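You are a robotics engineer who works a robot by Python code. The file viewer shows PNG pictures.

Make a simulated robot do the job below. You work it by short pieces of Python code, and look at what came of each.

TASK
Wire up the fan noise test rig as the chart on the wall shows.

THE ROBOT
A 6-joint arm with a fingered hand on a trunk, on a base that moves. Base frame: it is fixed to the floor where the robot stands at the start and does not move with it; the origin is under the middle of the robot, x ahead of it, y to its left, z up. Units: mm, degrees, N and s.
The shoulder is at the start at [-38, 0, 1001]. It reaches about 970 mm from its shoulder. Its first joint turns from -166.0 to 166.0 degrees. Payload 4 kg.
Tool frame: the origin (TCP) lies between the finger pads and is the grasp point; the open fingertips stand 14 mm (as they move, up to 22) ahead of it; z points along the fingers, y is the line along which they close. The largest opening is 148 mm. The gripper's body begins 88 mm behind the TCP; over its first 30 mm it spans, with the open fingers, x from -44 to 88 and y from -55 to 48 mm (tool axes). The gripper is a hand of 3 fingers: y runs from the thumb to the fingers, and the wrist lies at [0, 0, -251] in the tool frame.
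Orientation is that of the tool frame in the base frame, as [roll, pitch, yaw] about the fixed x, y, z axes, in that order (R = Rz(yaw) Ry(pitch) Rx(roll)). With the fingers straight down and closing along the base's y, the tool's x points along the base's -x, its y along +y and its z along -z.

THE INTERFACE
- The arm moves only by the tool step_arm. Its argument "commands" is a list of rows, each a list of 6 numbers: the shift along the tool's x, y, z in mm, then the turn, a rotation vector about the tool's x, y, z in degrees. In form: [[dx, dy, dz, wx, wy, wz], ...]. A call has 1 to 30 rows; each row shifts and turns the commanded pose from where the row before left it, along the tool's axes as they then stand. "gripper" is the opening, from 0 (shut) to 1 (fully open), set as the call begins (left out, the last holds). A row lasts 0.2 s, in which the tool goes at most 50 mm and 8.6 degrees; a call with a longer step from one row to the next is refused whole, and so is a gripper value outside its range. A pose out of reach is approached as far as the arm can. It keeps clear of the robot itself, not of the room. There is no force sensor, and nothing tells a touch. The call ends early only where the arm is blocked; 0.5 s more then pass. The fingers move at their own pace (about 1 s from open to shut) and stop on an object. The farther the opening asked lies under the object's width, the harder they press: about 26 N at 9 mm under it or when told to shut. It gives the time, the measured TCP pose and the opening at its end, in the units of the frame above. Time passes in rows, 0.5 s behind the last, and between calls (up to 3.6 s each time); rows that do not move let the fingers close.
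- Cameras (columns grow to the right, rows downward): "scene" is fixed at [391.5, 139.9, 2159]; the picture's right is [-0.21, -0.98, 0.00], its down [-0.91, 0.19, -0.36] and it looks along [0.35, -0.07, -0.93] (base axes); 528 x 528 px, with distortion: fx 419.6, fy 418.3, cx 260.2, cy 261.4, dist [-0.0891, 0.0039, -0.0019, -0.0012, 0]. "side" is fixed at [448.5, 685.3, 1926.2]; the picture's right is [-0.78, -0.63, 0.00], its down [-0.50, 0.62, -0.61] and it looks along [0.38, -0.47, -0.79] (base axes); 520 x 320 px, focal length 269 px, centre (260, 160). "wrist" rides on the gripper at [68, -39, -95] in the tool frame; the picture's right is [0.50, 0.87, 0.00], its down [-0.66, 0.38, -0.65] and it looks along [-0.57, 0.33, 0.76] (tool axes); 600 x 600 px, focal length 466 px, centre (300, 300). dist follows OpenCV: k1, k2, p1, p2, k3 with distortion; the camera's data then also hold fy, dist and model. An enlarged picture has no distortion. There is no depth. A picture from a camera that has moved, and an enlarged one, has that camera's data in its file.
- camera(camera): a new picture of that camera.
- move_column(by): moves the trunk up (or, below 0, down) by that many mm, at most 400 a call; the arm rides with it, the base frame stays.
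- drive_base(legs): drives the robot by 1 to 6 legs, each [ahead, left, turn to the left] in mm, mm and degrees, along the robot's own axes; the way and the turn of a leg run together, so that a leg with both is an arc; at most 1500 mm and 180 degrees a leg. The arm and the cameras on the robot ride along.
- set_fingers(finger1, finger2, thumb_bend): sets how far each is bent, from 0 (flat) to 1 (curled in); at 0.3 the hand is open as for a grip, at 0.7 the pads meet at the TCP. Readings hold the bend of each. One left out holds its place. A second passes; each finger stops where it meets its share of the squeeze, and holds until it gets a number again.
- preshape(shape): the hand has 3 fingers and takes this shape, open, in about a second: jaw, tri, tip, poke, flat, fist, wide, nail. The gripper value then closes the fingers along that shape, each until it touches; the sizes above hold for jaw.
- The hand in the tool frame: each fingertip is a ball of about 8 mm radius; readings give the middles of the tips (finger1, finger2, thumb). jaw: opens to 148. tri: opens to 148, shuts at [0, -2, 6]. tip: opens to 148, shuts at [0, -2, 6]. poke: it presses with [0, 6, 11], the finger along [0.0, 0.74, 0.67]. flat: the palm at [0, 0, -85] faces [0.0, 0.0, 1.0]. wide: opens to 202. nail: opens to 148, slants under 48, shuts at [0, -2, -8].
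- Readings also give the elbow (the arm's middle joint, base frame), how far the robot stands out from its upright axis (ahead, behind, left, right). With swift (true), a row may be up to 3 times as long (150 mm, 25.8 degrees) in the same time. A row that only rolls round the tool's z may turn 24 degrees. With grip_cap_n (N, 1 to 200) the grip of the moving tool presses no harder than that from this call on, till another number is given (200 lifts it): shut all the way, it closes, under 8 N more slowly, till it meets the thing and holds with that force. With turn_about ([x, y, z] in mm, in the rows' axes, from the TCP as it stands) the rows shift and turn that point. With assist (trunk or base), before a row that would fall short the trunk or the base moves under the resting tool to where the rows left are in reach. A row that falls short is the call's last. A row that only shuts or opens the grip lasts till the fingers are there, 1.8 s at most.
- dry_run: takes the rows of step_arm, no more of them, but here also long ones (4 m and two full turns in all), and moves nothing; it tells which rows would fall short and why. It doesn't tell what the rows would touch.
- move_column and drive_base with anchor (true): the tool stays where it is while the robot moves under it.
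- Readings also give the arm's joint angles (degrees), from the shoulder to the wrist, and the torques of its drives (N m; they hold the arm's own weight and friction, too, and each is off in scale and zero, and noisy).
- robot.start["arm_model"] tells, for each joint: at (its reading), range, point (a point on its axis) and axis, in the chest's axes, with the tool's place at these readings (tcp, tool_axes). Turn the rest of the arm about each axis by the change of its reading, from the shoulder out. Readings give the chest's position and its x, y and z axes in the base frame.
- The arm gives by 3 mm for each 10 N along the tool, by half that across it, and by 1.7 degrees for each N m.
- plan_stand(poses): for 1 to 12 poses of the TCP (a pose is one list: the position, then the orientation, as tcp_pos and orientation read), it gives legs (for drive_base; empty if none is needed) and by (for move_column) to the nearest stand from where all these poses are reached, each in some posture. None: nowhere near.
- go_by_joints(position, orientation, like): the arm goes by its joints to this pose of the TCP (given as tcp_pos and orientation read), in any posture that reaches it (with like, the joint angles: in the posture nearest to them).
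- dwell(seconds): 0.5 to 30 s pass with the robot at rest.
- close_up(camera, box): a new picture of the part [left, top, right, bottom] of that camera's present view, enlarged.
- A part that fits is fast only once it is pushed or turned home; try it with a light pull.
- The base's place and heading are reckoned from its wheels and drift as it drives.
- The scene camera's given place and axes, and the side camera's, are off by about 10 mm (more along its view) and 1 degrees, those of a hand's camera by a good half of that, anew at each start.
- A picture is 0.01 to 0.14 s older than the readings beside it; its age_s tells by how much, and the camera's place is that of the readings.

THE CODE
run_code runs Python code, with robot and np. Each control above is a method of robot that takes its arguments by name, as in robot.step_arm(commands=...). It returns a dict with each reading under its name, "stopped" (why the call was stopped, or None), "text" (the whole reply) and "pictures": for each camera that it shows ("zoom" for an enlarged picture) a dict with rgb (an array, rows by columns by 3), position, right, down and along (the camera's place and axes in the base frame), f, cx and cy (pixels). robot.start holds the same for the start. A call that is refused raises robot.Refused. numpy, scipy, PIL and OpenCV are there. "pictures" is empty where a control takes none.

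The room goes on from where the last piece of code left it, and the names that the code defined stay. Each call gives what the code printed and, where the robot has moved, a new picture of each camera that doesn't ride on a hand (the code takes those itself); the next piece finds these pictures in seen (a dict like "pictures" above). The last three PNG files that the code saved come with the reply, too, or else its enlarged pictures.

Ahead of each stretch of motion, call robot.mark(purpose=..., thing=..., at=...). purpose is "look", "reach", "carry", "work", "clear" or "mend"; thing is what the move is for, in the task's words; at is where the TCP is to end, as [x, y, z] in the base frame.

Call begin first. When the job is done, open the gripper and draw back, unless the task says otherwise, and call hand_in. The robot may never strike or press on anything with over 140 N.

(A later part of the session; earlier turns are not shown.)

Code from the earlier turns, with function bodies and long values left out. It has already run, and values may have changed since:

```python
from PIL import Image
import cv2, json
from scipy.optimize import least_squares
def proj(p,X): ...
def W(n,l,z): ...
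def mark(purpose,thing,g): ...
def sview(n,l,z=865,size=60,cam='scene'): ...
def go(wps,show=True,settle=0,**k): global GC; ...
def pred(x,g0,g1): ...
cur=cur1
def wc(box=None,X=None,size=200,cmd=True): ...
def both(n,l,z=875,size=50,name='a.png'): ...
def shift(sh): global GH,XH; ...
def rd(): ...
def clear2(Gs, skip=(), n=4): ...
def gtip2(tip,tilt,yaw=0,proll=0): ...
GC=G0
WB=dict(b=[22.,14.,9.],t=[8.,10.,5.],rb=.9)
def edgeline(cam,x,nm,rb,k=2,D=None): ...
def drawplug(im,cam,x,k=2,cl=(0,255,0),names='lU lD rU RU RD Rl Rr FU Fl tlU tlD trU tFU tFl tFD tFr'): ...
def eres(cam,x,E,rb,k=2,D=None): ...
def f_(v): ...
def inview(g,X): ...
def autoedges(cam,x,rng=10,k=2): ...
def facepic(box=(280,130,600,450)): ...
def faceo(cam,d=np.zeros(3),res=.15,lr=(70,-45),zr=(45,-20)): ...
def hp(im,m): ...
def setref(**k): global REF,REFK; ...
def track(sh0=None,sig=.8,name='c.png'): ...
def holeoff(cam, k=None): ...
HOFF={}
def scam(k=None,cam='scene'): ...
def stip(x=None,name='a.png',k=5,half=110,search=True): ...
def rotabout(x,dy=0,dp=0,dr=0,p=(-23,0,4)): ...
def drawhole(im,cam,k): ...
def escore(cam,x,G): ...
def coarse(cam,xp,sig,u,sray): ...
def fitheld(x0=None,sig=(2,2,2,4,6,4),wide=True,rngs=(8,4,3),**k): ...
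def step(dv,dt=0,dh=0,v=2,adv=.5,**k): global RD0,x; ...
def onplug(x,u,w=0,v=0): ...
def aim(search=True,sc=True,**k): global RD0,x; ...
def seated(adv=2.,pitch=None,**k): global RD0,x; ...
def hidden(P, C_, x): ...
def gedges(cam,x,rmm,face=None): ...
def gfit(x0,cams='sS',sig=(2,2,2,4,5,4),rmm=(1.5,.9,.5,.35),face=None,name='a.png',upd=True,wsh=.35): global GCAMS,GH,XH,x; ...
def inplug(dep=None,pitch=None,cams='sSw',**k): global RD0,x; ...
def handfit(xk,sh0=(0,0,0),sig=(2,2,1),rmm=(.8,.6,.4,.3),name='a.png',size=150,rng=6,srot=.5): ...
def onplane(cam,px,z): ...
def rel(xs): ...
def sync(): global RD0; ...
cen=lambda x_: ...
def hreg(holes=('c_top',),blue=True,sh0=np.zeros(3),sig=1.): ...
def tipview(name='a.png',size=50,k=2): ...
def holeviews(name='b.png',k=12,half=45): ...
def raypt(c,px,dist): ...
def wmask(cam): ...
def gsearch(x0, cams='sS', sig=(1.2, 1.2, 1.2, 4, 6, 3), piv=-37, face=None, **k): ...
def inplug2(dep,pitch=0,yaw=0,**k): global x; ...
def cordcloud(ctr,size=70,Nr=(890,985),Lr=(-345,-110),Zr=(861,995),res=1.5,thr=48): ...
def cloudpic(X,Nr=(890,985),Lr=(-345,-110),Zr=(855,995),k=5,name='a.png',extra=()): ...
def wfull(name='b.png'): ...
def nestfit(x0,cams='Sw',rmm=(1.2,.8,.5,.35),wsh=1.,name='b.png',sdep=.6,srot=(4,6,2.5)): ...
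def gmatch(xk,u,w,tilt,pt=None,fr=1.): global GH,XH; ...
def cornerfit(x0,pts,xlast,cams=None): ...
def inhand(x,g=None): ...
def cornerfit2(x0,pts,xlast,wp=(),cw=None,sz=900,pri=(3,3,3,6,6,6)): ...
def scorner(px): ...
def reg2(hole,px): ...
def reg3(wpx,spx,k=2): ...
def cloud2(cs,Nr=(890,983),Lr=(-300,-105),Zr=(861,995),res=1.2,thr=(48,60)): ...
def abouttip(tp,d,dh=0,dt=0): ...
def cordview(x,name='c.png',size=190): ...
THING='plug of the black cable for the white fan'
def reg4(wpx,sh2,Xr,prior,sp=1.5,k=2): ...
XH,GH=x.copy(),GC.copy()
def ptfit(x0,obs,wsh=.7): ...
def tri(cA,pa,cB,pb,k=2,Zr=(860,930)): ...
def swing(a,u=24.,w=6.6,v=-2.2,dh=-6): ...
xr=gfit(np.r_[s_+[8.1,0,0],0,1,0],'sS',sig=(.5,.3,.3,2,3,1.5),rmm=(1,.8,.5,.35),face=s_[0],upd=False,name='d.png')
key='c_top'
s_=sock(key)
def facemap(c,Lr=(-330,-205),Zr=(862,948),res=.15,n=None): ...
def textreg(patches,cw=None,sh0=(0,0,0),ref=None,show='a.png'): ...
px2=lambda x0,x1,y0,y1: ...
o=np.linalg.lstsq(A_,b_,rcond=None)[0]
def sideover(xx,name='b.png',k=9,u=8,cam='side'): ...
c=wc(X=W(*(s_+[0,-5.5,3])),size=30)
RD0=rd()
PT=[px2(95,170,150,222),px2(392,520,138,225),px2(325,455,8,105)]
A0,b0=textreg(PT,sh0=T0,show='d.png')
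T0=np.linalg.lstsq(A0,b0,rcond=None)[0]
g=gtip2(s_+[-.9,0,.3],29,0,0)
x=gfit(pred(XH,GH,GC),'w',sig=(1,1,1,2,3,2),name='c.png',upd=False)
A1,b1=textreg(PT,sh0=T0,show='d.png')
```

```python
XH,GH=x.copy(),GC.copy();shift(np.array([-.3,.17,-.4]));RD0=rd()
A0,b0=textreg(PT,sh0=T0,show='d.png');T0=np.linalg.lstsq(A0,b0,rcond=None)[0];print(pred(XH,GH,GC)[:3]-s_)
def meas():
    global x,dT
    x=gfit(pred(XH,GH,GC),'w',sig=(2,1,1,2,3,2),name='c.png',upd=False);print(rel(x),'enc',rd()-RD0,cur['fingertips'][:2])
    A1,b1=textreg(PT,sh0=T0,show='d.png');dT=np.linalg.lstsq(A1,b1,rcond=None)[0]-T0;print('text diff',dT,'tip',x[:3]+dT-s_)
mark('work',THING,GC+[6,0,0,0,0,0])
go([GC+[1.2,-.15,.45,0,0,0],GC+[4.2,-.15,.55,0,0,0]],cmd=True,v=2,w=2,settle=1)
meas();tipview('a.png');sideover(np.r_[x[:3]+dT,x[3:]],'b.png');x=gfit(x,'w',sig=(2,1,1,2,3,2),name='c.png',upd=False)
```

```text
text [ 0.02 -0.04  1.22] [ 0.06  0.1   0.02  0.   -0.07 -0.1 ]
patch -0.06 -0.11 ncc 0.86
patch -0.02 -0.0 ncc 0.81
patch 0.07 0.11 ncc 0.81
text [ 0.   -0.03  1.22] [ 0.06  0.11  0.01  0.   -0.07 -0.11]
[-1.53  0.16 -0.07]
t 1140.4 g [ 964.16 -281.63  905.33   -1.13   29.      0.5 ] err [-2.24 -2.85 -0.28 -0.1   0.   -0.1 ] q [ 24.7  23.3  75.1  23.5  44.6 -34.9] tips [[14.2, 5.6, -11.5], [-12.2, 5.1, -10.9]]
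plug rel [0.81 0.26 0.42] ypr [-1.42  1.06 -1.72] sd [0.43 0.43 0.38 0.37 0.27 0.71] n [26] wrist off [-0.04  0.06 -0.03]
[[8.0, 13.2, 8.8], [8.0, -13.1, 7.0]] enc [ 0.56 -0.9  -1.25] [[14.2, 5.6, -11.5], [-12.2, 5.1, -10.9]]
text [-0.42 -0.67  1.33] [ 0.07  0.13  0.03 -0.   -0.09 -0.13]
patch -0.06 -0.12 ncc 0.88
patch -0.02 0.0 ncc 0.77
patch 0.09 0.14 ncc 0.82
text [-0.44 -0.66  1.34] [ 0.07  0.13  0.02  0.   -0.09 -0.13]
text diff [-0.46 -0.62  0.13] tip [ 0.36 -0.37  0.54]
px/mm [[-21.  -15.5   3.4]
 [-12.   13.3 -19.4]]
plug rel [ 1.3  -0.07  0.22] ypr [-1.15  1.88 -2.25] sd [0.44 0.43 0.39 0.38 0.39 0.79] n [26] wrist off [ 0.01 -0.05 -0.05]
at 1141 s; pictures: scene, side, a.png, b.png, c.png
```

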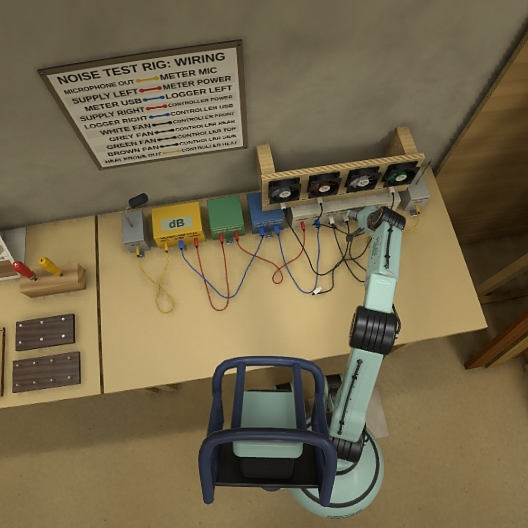

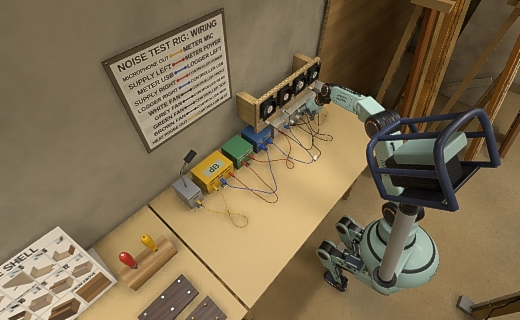

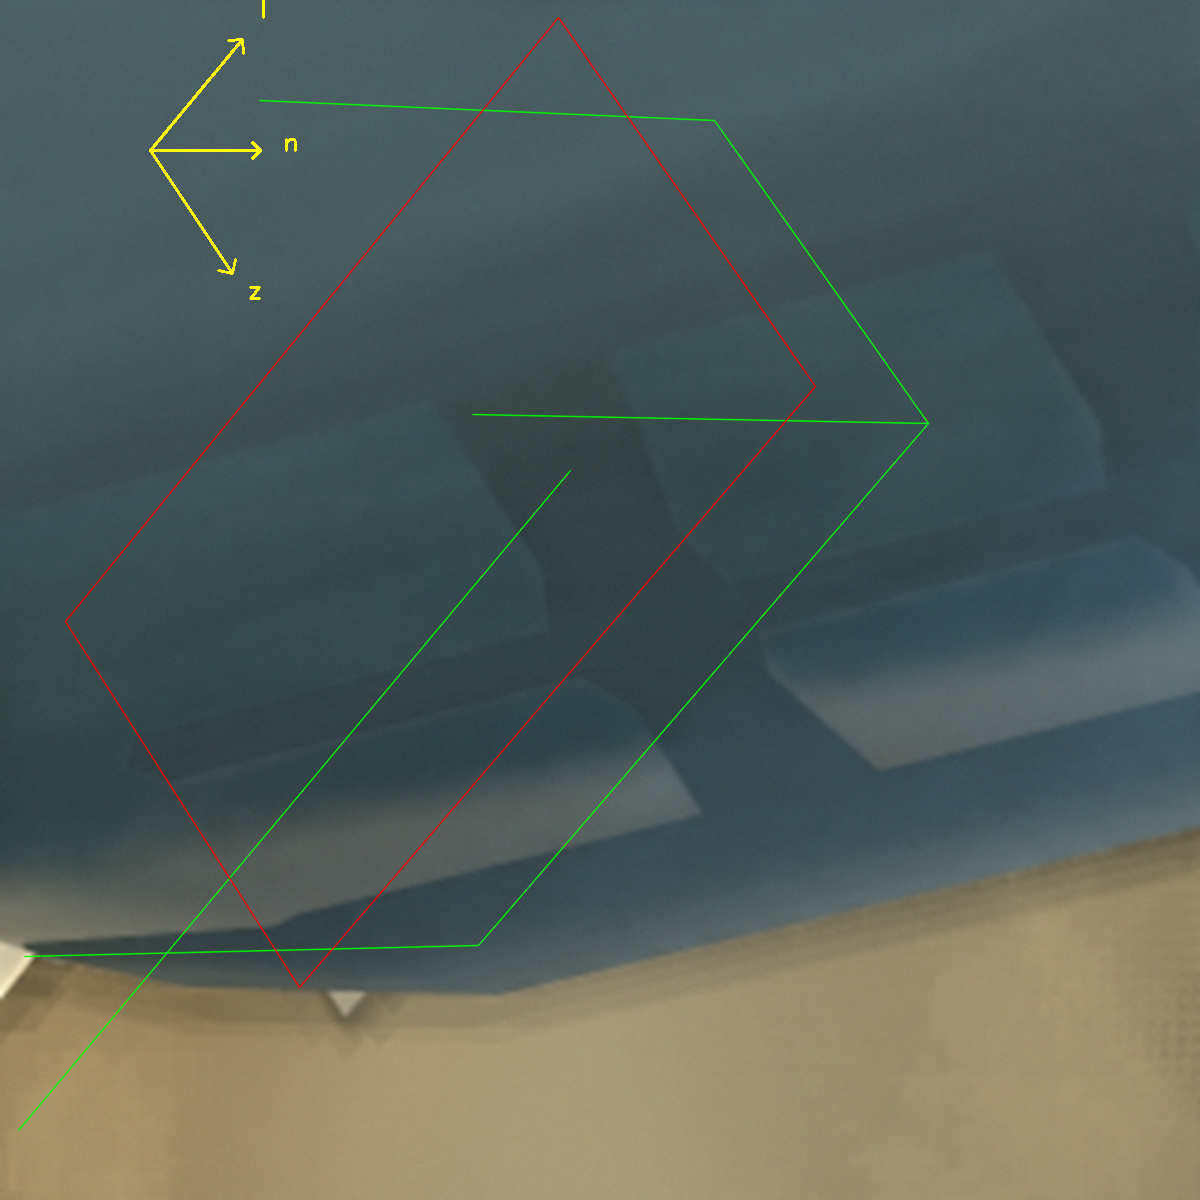

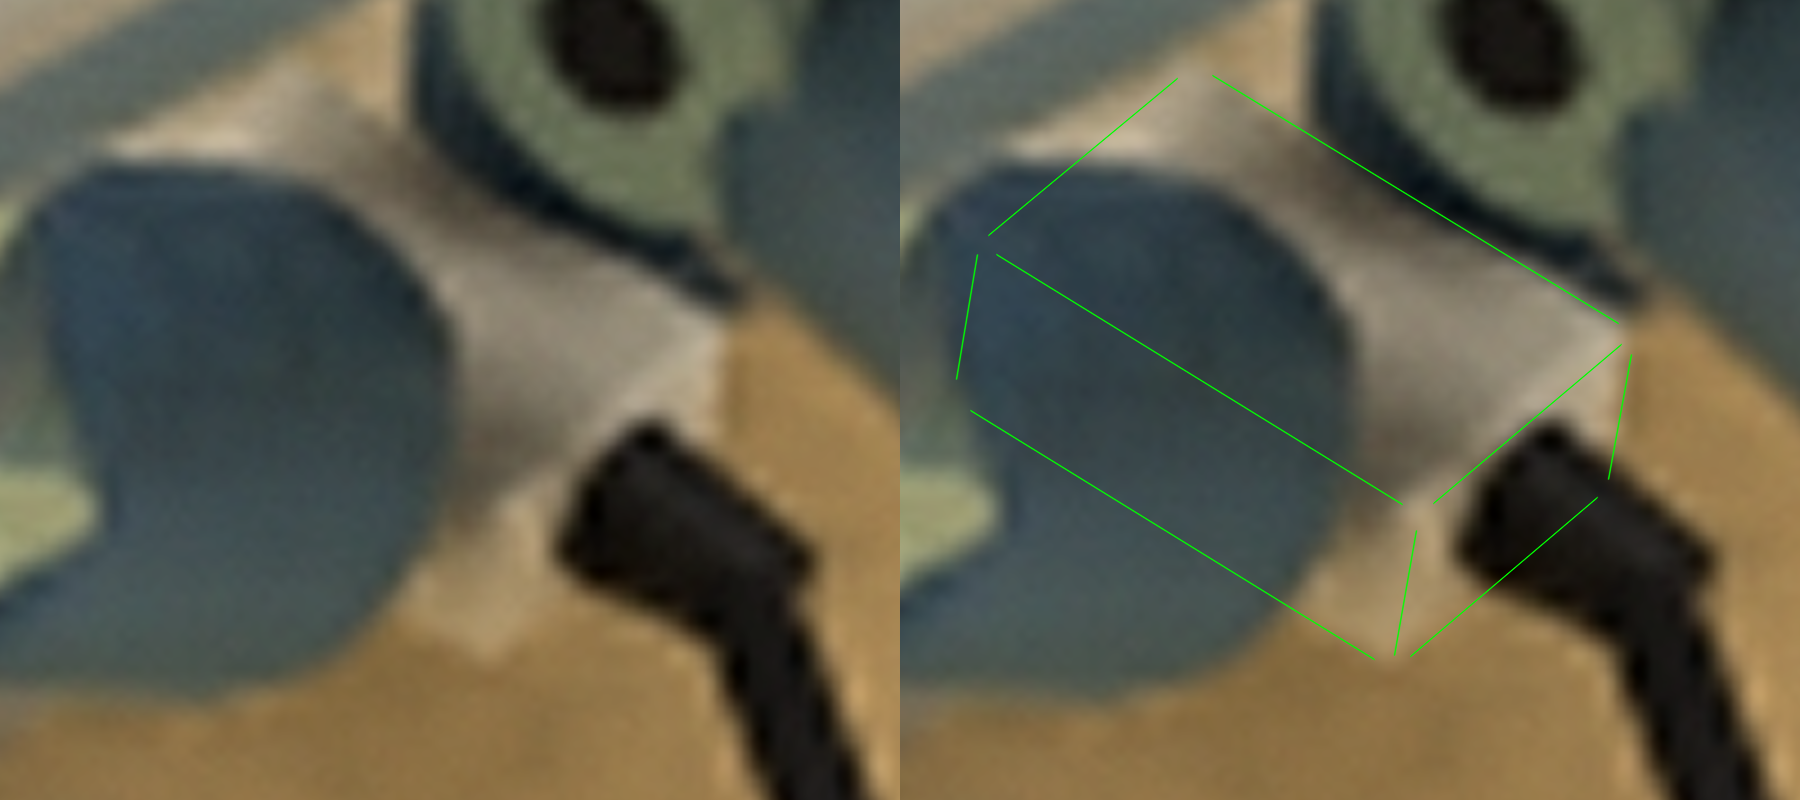

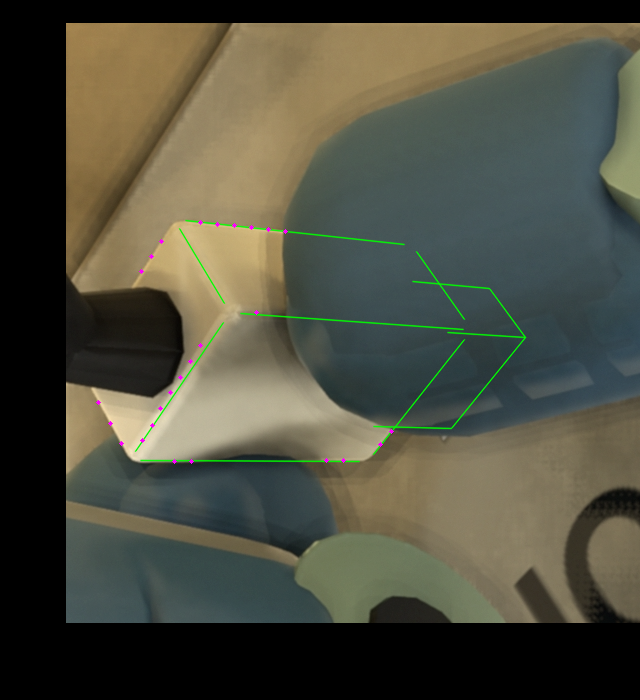

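```python
xb=np.r_[x[:3]+dT,x[3:]];XH,GH=x.copy(),GC.copy()
go([GC+[2.1,.5,0,0,0,0]],cmd=True,v=2,w=2,settle=1)
XH[0]-=1.5
meas();tipview('a.png');sideover(np.r_[s_+[.36,-.37,.54],-1.42,1.06,-1.72],'b.png');x=gfit(x,'w',sig=(2,1,1,2,3,2),name='c.png',upd=False);print(x[:3]+dT-s_)
```

```text
t 1141.2 g [ 966.04 -281.43  907.14   -1.13   29.1     0.5 ] err [-2.47 -3.15  1.52 -0.1   0.1  -0.1 ] q [ 24.5  23.4  74.7  23.3  44.7 -34.5] tips [[14.2, 5.6, -11.5], [-12.9, 4.8, -10.0]]
plug rel [ 1.5  -0.48 -0.29] ypr [-5.12  1.36 -0.77] sd [0.41 0.41 0.38 0.41 0.3  0.68] n [27] wrist off [-0.01  0.02 -0.04]
[[8.5, 13.2, 9.4], [10.5, -13.7, 7.0]] enc [ 0.34 -1.19  0.55] [[14.2, 5.6, -11.5], [-12.9, 4.8, -10.0]]
text [-0.56 -0.    1.95] [ 0.04  0.1   0.02 -0.01 -0.07 -0.1 ]
patch -0.06 -0.09 ncc 0.83
patch -0.04 0.02 ncc 0.75
patch 0.06 0.09 ncc 0.84
text [-0.54 -0.03  1.95] [ 0.04  0.09  0.03 -0.01 -0.07 -0.09]
text diff [-0.57  0.01  0.74] tip [ 0.93 -0.47  0.45]
px/mm [[-21.  -15.5   3.4]
 [-12.   13.3 -19.4]]
plug rel [ 1.46 -0.46 -0.31] ypr [-5.17  1.37 -0.72] sd [0.4  0.41 0.37 0.41 0.3  0.66] n [28] wrist off [-0.  0. -0.]
[ 0.9  -0.45  0.43]
at 1141 s; pictures: scene, side, a.png, b.png, c.png
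```

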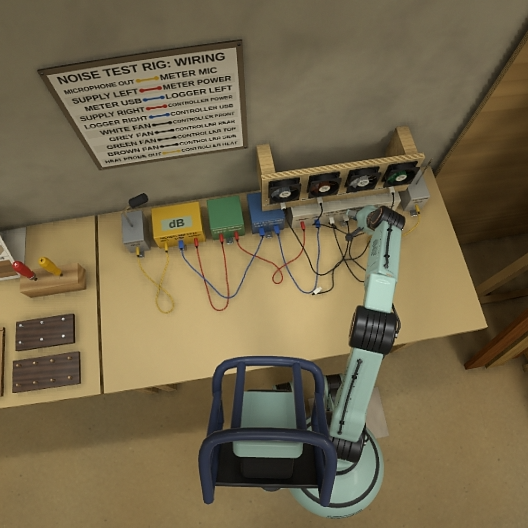

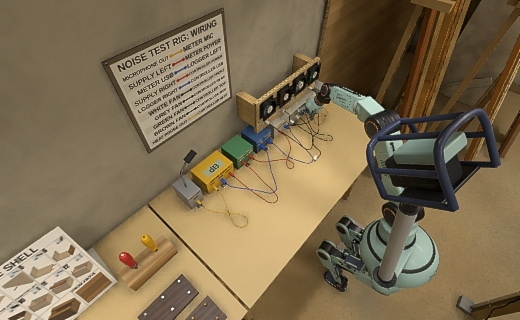

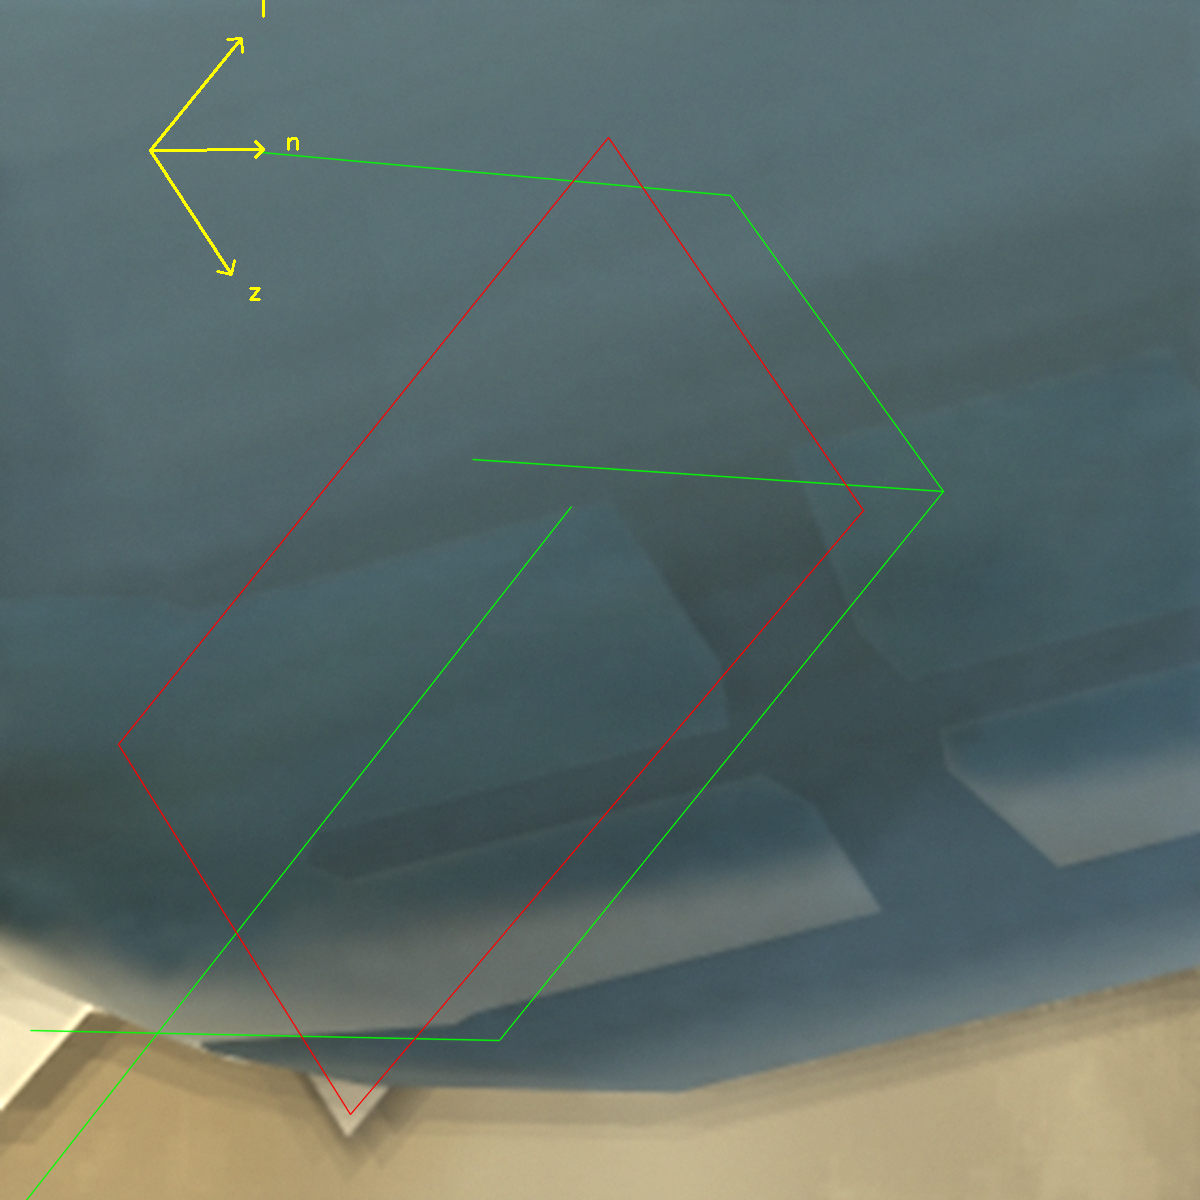

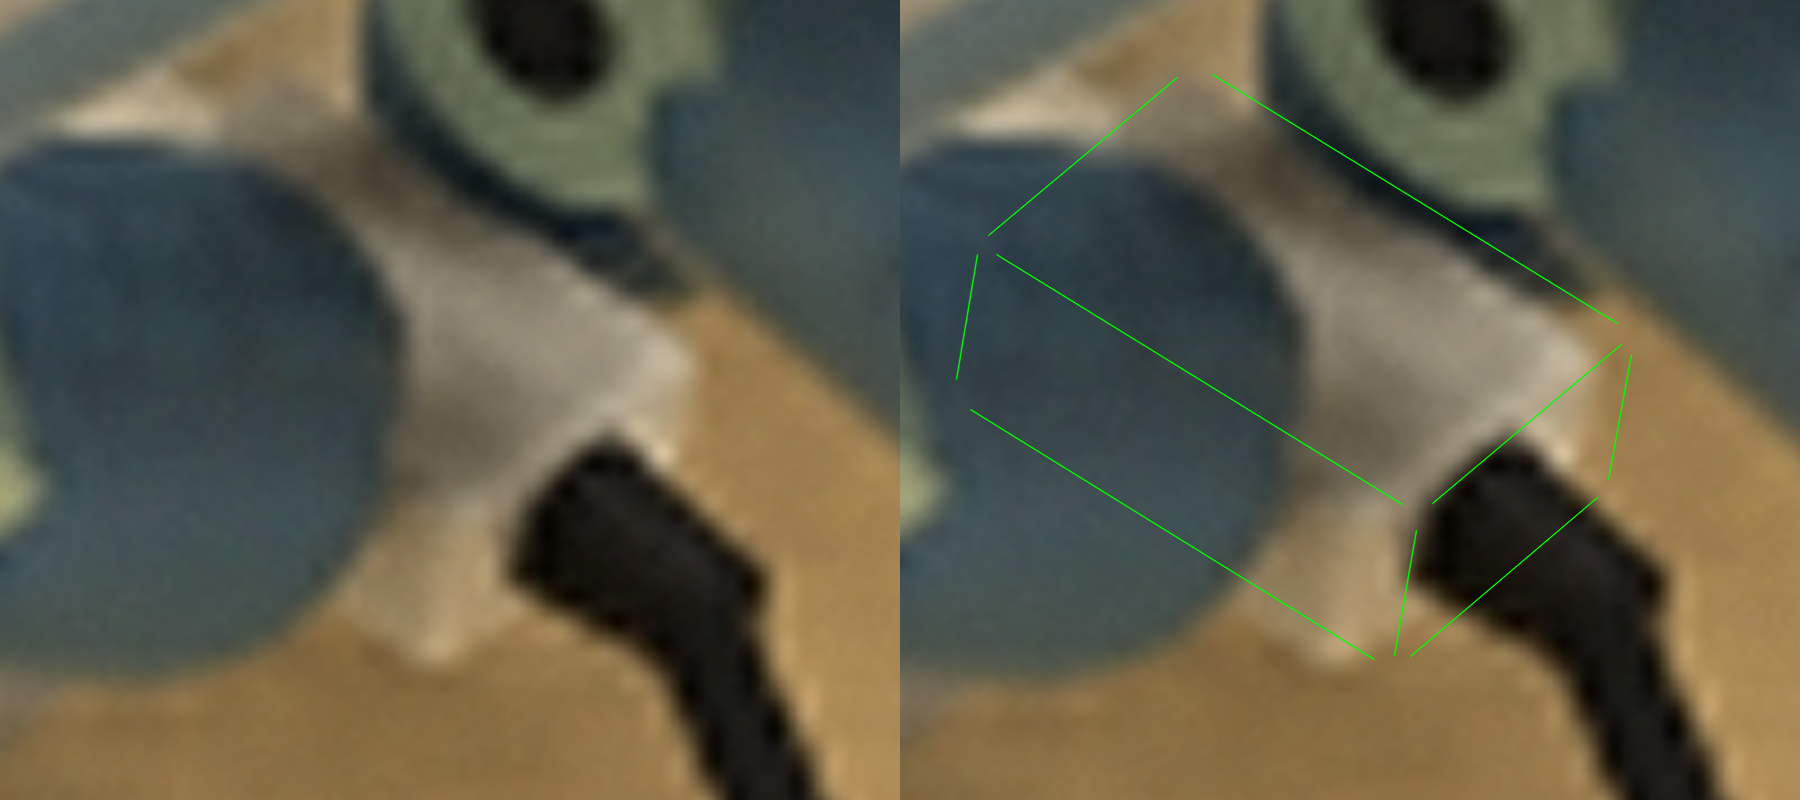

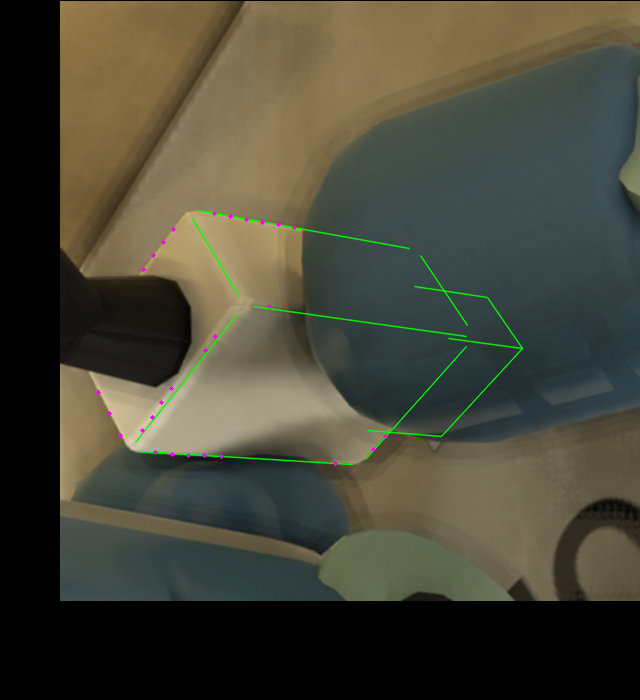

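```python
XH,GH=x.copy(),GC.copy();shift(dT);T0=T0+0
mark('mend',THING,GC+[-3,0,0,0,0,0])
x_=pred(XH,GH,GC);print(x_[:3]-s_)
g1=GC+[-2.2,0,-.2,0,0,0]
g2=gtip2(s_+[-2.4,.3,.1],29,-2,0);print(g2-GC,clear2([g2])[:3])
go([g1,g2],cmd=True,v=3,w=2,settle=1);RD0=rd()
meas();tipview('a.png');sideover(np.r_[x[:3]+dT,x[3:]],'b.png');x=gfit(x,'w',sig=(2,1,1,2,3,2),name='c.png',upd=False);print(x[:3]+dT-s_)
```

```text
[ 0.9  -0.45  0.43]
[-3.32 -0.29 -0.32  3.18  0.    0.72] [(5.6, 'device', 'f2dip'), (6.6, 'c_side', 'f2dip'), (7.0, 'c_rear', 'f1dip')]
t 1142.1 g [ 964.22 -281.24  906.34    2.17   29.2     1.4 ] err [-0.4  -2.68  0.31  0.02  0.2   0.08] q [ 25.7  23.8  74.3  27.   46.6 -40.4] tips [[14.2, 5.6, -11.5], [-12.9, 4.8, -10.0]]
plug rel [-1.48  0.62 -0.83] ypr [-0.5   0.78  0.53] sd [0.44 0.52 0.52 0.68 0.6  0.81] n [32] wrist off [ 0.03 -0.01 -0.08]
[[7.9, 13.5, 10.0], [9.2, -13.5, 7.9]] enc [0. 0. 0.] [[14.2, 5.6, -11.5], [-12.9, 4.8, -10.0]]
text [ 0.7  -0.51  1.44] [ 0.05  0.06 -0.02  0.03 -0.03 -0.09]
patch 0.02 -0.05 ncc 0.9
patch 0.01 -0.04 ncc 0.77
patch 0.03 0.09 ncc 0.83
text [ 0.56 -0.44  1.49] [ 0.04  0.05 -0.01  0.03 -0.03 -0.07]
text diff [ 0.57 -0.42  0.26] tip [-0.91  0.21 -0.57]
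px/mm [[-21.1 -15.5   3.4]
 [-12.   13.3 -19.4]]
plug rel [-1.35  0.51 -1.  ] ypr [-0.58  0.76  0.55] sd [0.43 0.48 0.47 0.56 0.53 0.8 ] n [32] wrist off [ 0.   -0.01 -0.02]
[-0.78  0.09 -0.74]
at 1142 s; pictures: scene, side, a.png, b.png, c.png
```

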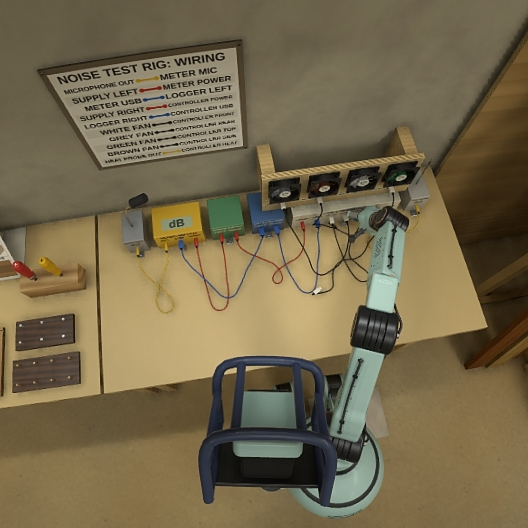

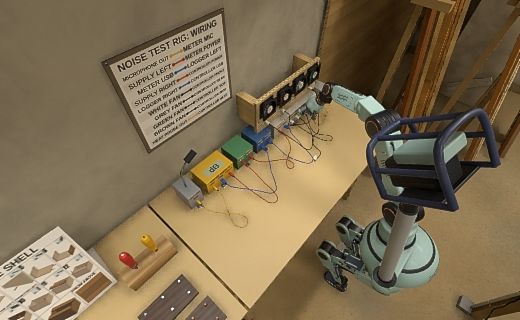

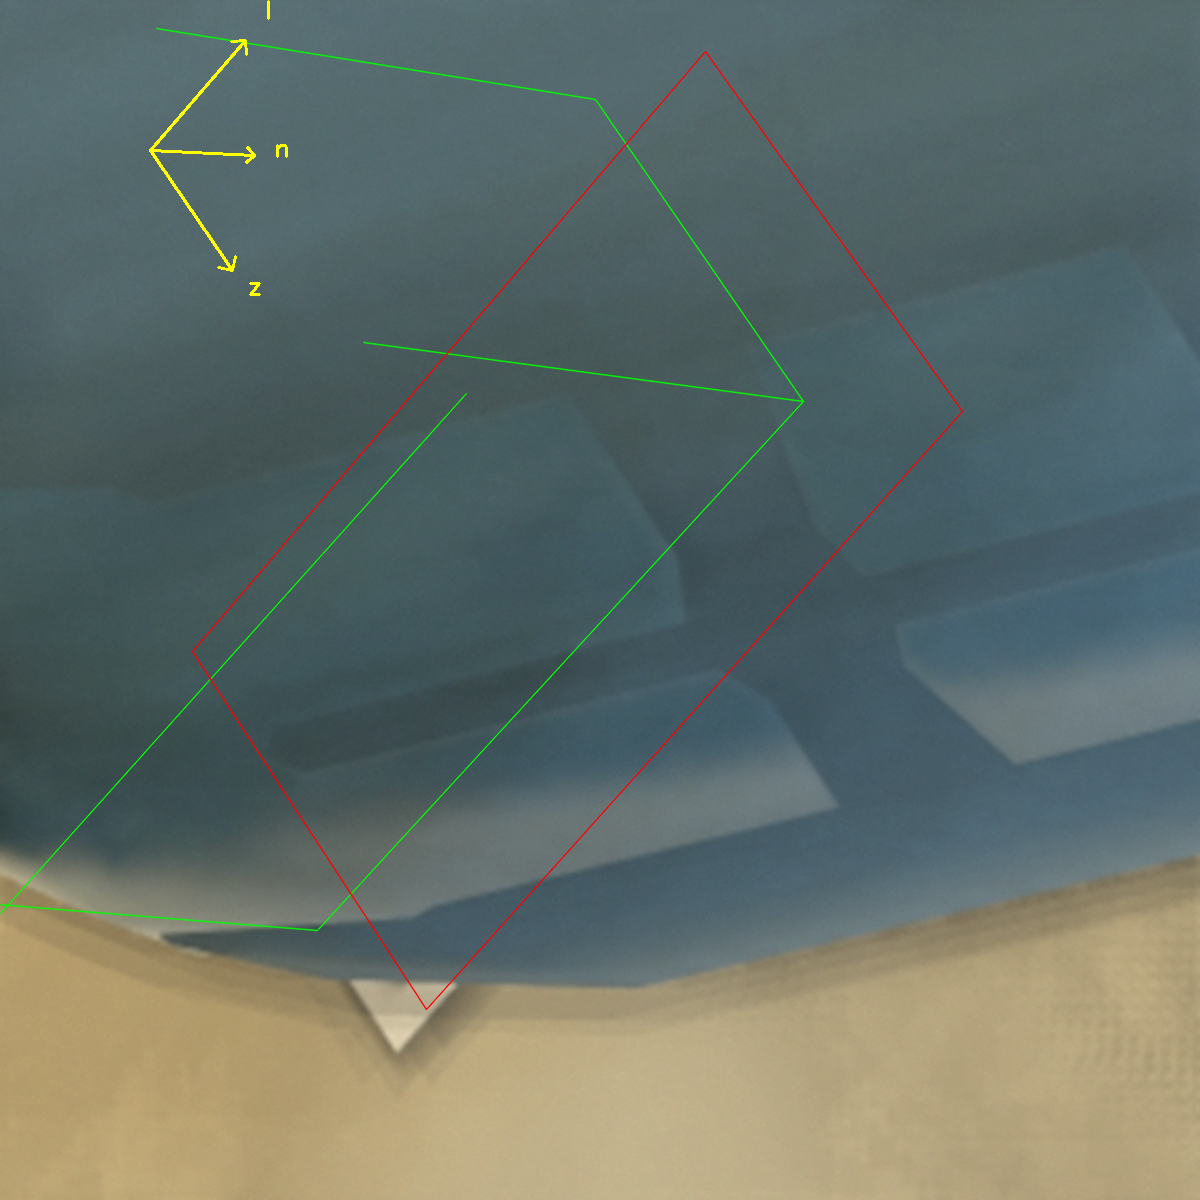

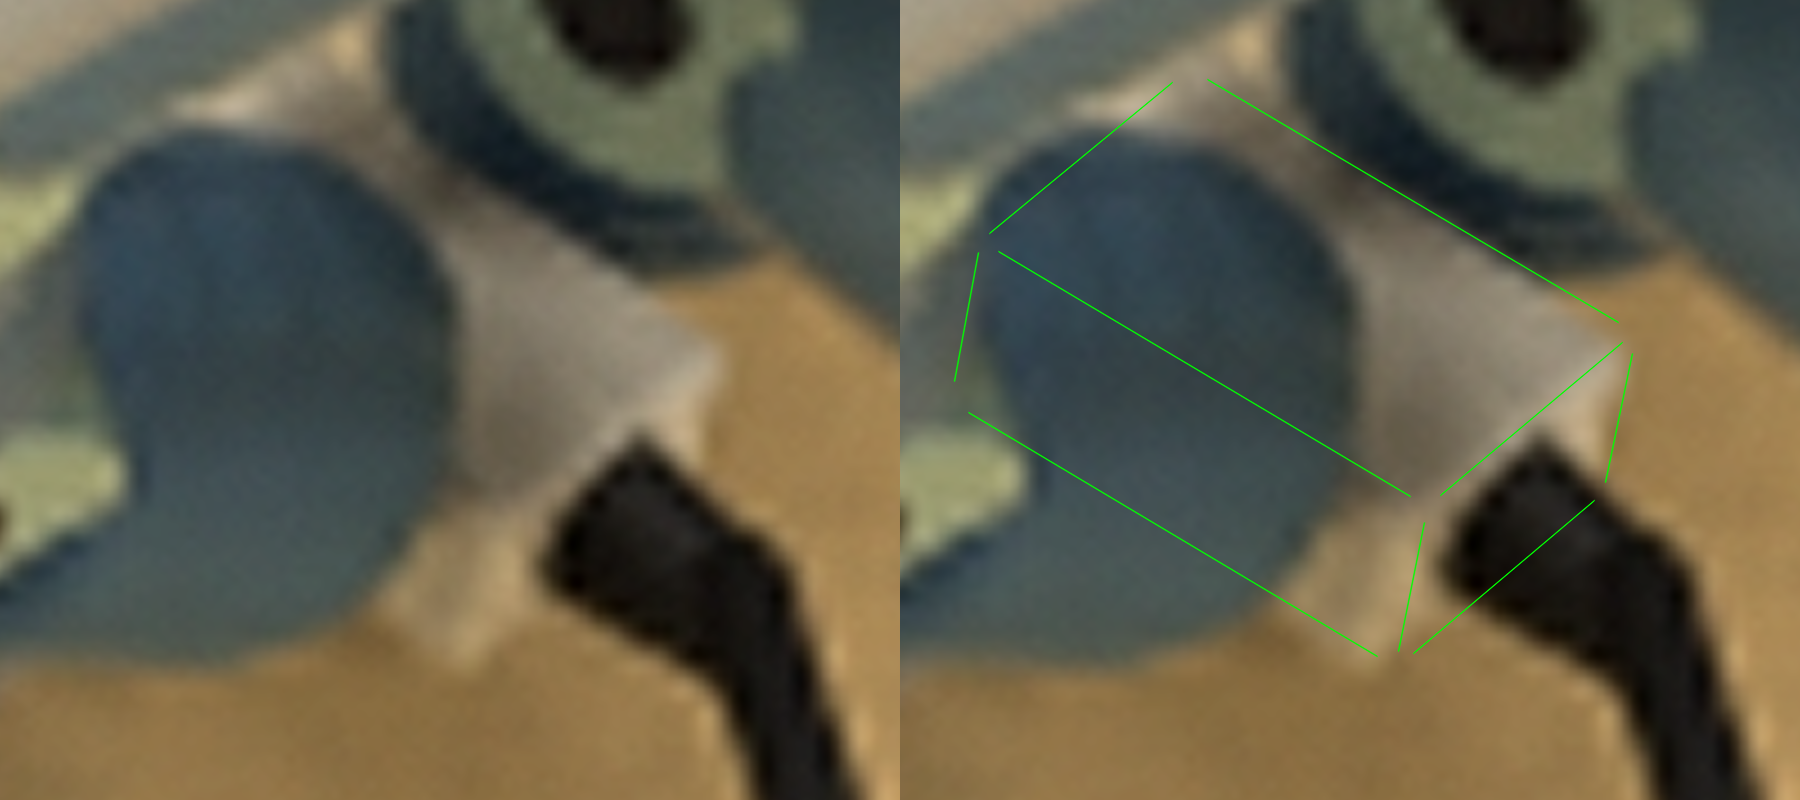

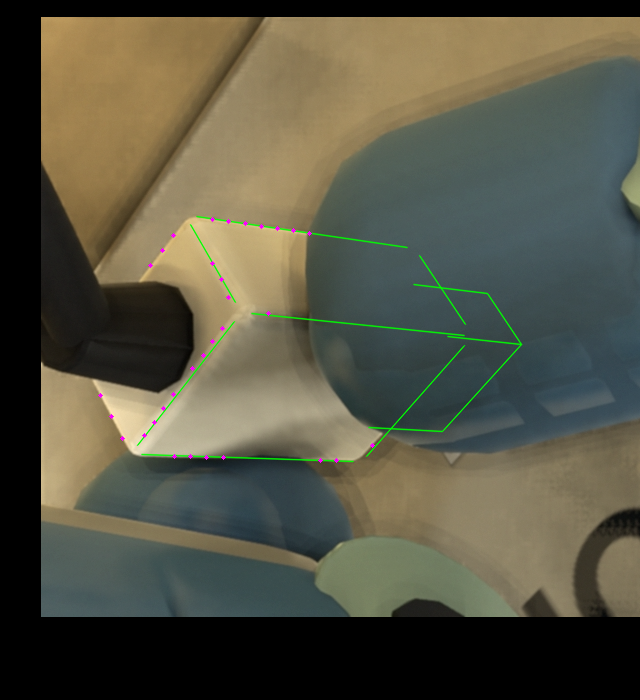

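```python
meas();xm=np.r_[x[:3]+dT,x[3:]];sideover(xm,'b.png')
c_=wc(X=W(*onplug(x,15)),size=110);k=2;big=cv2.resize(np.clip(c_['rgb']*1.35,0,255).astype(np.uint8),None,fx=k,fy=k,interpolation=cv2.INTER_CUBIC);drawplug(big,c_,x,k,names='lU lD rU RU Rl Rr RD FU Fl tlU tlD trU tFU tFl');Image.fromarray(big).save('c.png')
both(*(s_+[-25,10,0]),24,'a.png');print(cur['time'])
```

```text
plug rel [-1.41  0.52 -0.95] ypr [-0.61  0.71  0.35] sd [0.43 0.47 0.49 0.57 0.54 0.7 ] n [33] wrist off [ 0.03 -0.02 -0.08]
[[7.8, 13.6, 10.1], [9.1, -13.5, 8.0]] enc [0. 0. 0.] [[14.2, 5.6, -11.5], [-12.9, 4.8, -10.0]]
text [ 0.7  -0.51  1.44] [ 0.05  0.06 -0.02  0.03 -0.03 -0.09]
patch 0.01 -0.05 ncc 0.9
patch 0.01 -0.04 ncc 0.77
patch 0.03 0.09 ncc 0.83
text [ 0.56 -0.44  1.49] [ 0.04  0.04 -0.01  0.03 -0.03 -0.07]
text diff [ 0.57 -0.42  0.26] tip [-0.83  0.1  -0.68]
px/mm [[-21.  -15.5   3.4]
 [-12.   13.3 -19.4]]
1142.1
at 1142 s; pictures: b.png, c.png, a.png
```

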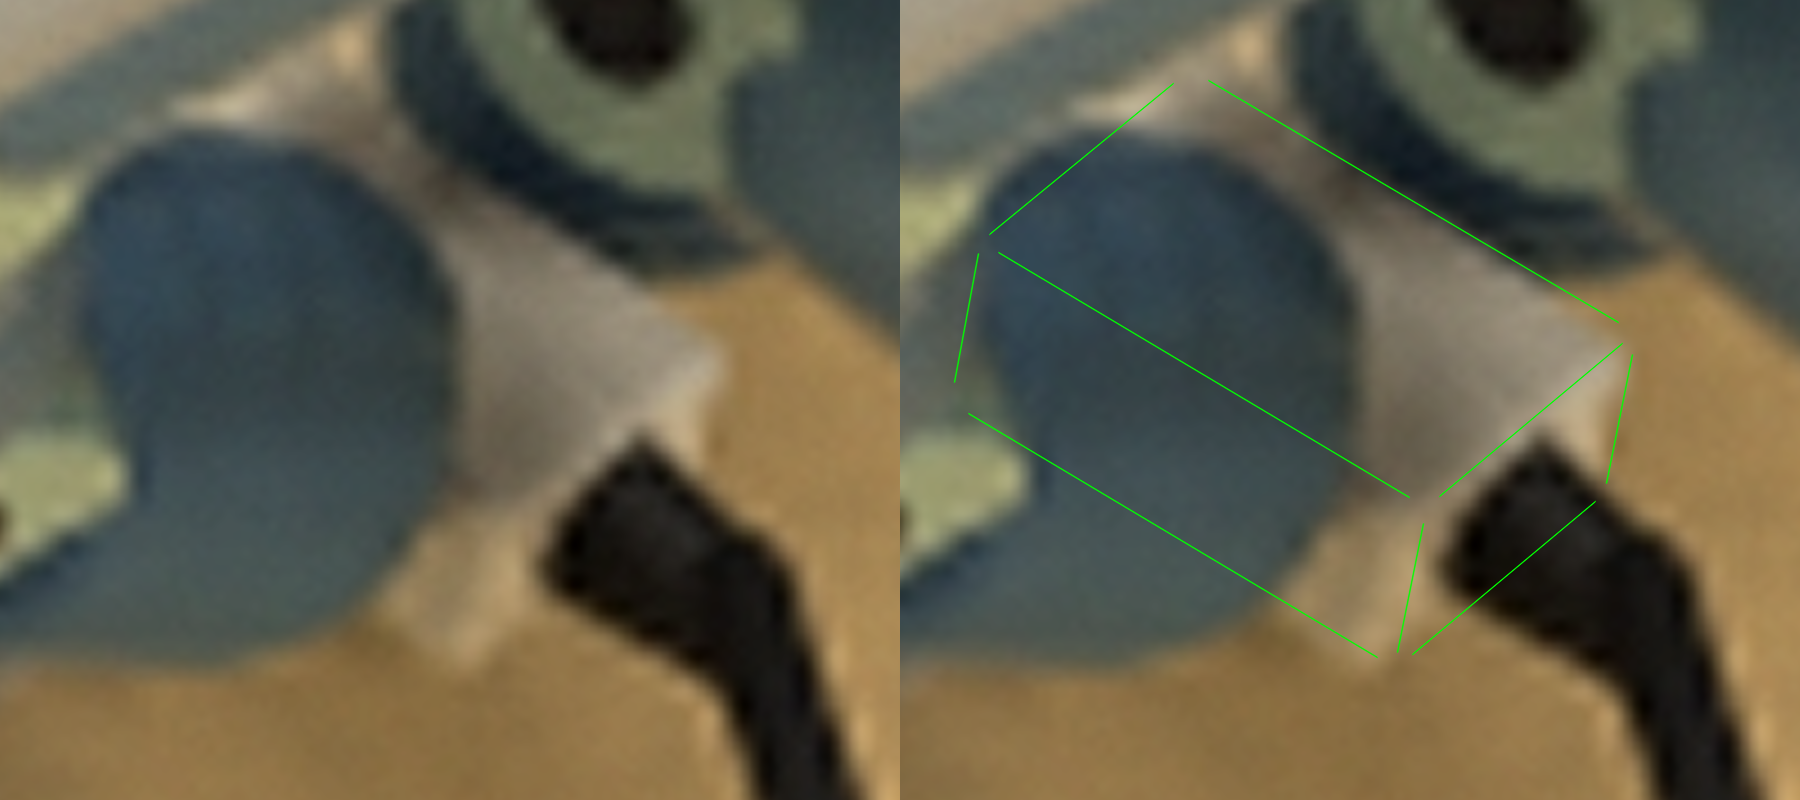

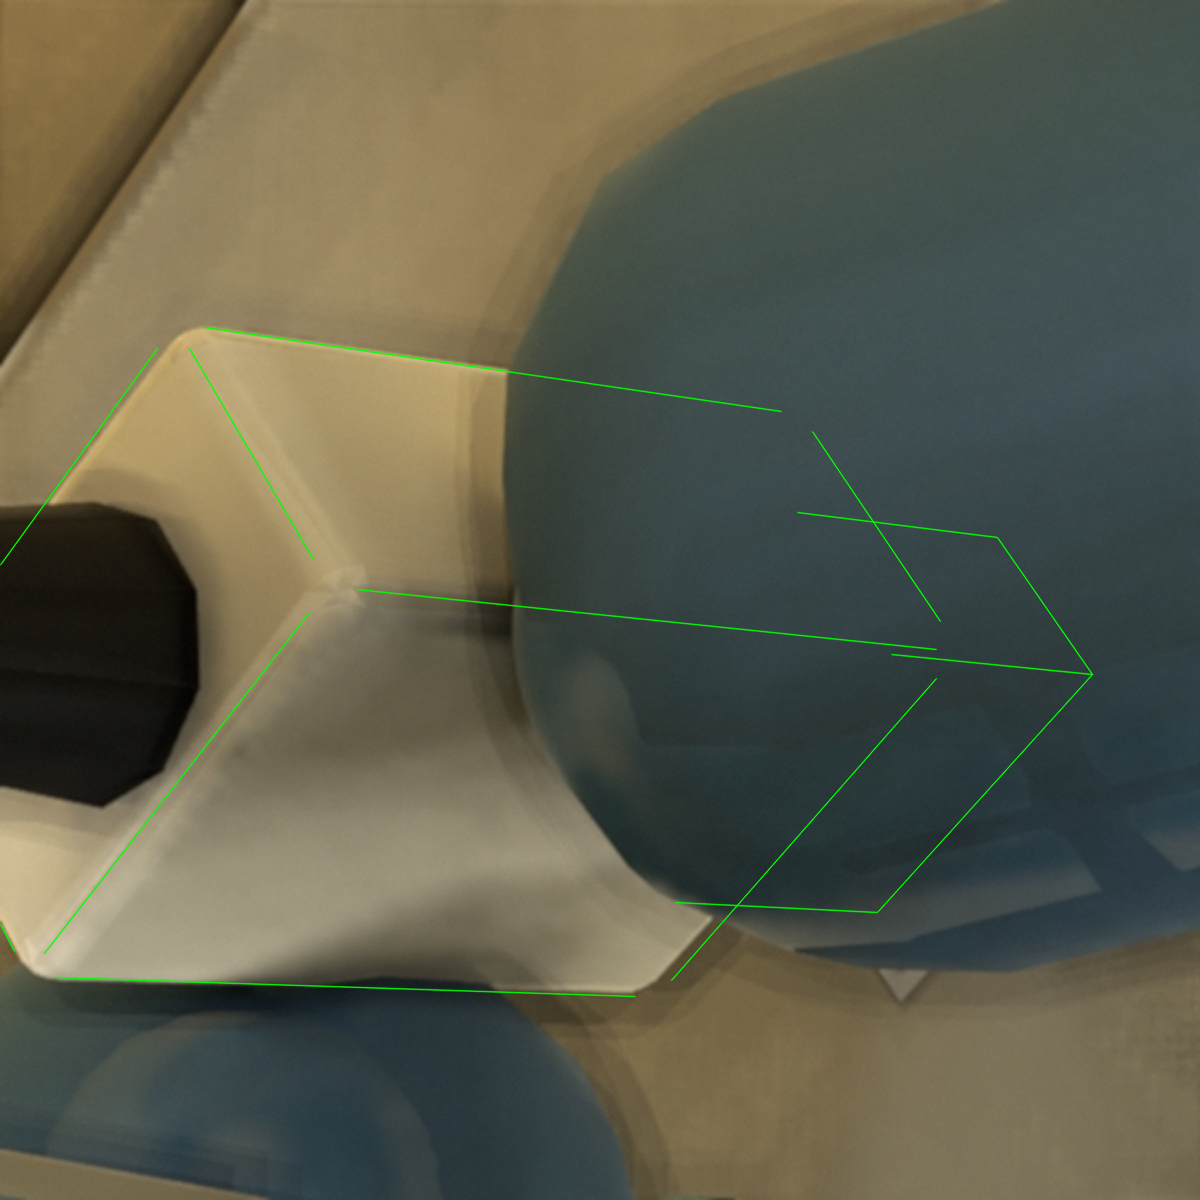

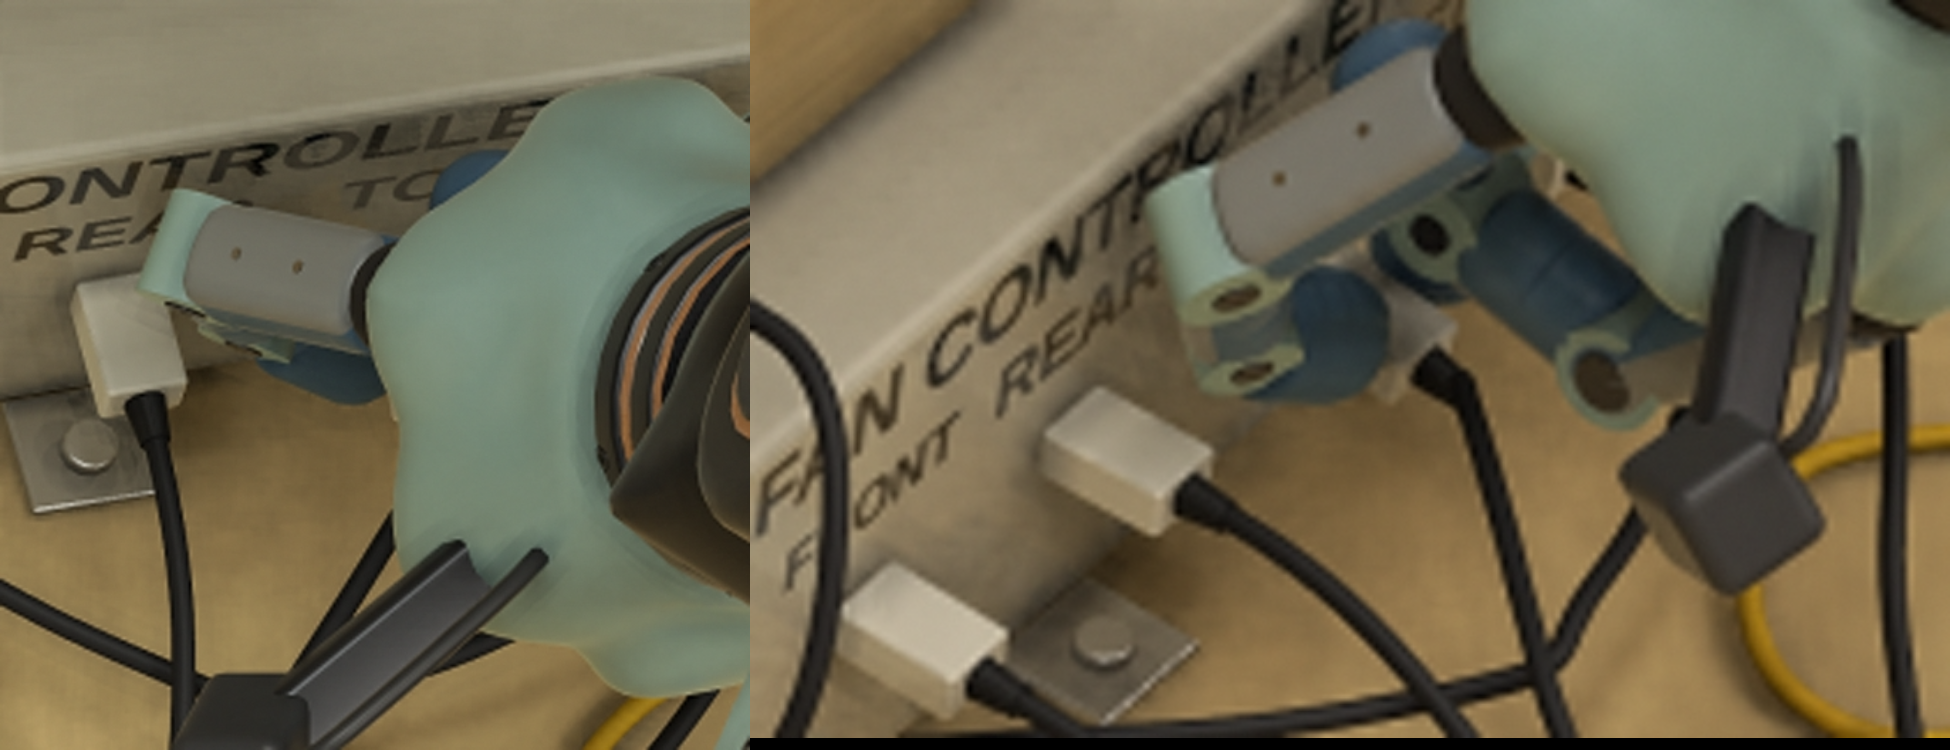

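```python
def mfit(c_,pts,x0,k=2,sig=(2,2,2,5,5,4),name='c.png'):
    E={nm:([(np.array(p,float)-(k-1)/2)/k for p in P_],w) for nm,(P_,w) in pts.items()};x0=np.array(x0,float);sc=c_['f']/np.linalg.norm(W(*x0[:3])-c_['position']);cen=lambda x:onplug(x,11)
    f=lambda v:np.r_[eres(c_,v,E,WB['rb'],1)/(.05*sc),(cen(v)-cen(x0))/sig[:3],(v[3:]-x0[3:])/sig[3:]]
    o=least_squares(f,x0);v=o.x;print('res mm',(eres(c_,v,E,WB['rb'],1)/sc).round(2),'sd',np.sqrt(np.diag(np.linalg.inv(o.jac.T@o.jac))).round(2))
    big=cv2.resize(np.clip(c_['rgb']*1.35,0,255).astype(np.uint8),None,fx=k,fy=k,interpolation=cv2.INTER_CUBIC);drawplug(big,c_,v,k,names='lU lD rU RU Rl Rr RD FU Fl tlU tlD trU tFU tFl');Image.fromarray(big).save(name);return v
pts={'lD':([(215,328),(505,369)],1),'RD':([(160,354),(55,500)],1),'Rr':([(0,917),(22,957)],1),'rU':([(70,979),(240,982),(560,992),(615,992)],1),'FU':([(712,917),(672,967)],1),'Rl':([(225,360),(325,550)],.3),'RU':([(315,612),(65,940)],.3),'lU':([(375,592),(505,603)],.3)}
xv=mfit(c_,pts,x+[-.5,.3,.4,-2,0,0]);print(xv[:3]-s_,xv[3:],'tip',xv[:3]+dT-s_,rel(xv));sideover(np.r_[xv[:3]+dT,xv[3:]],'b.png')
```

```text
res mm [-0.03  0.02  0.03 -0.07 -0.03 -0.02 -0.01  0.03 -0.02  0.01  0.06 -0.04  0.12  0.01  0.08 -0.   -0.01  0.  ] sd [0.19 0.17 0.14 0.21 0.21 0.36]
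[-1.53  0.21 -1.37] [-1.82 -0.73  0.35] tip [-0.95 -0.21 -1.11] [[7.4, 13.4, 10.0], [9.3, -13.6, 7.9]]
px/mm [[-21.1 -15.5   3.4]
 [-12.   13.3 -19.4]]
at 1142 s; pictures: c.png, b.png
```

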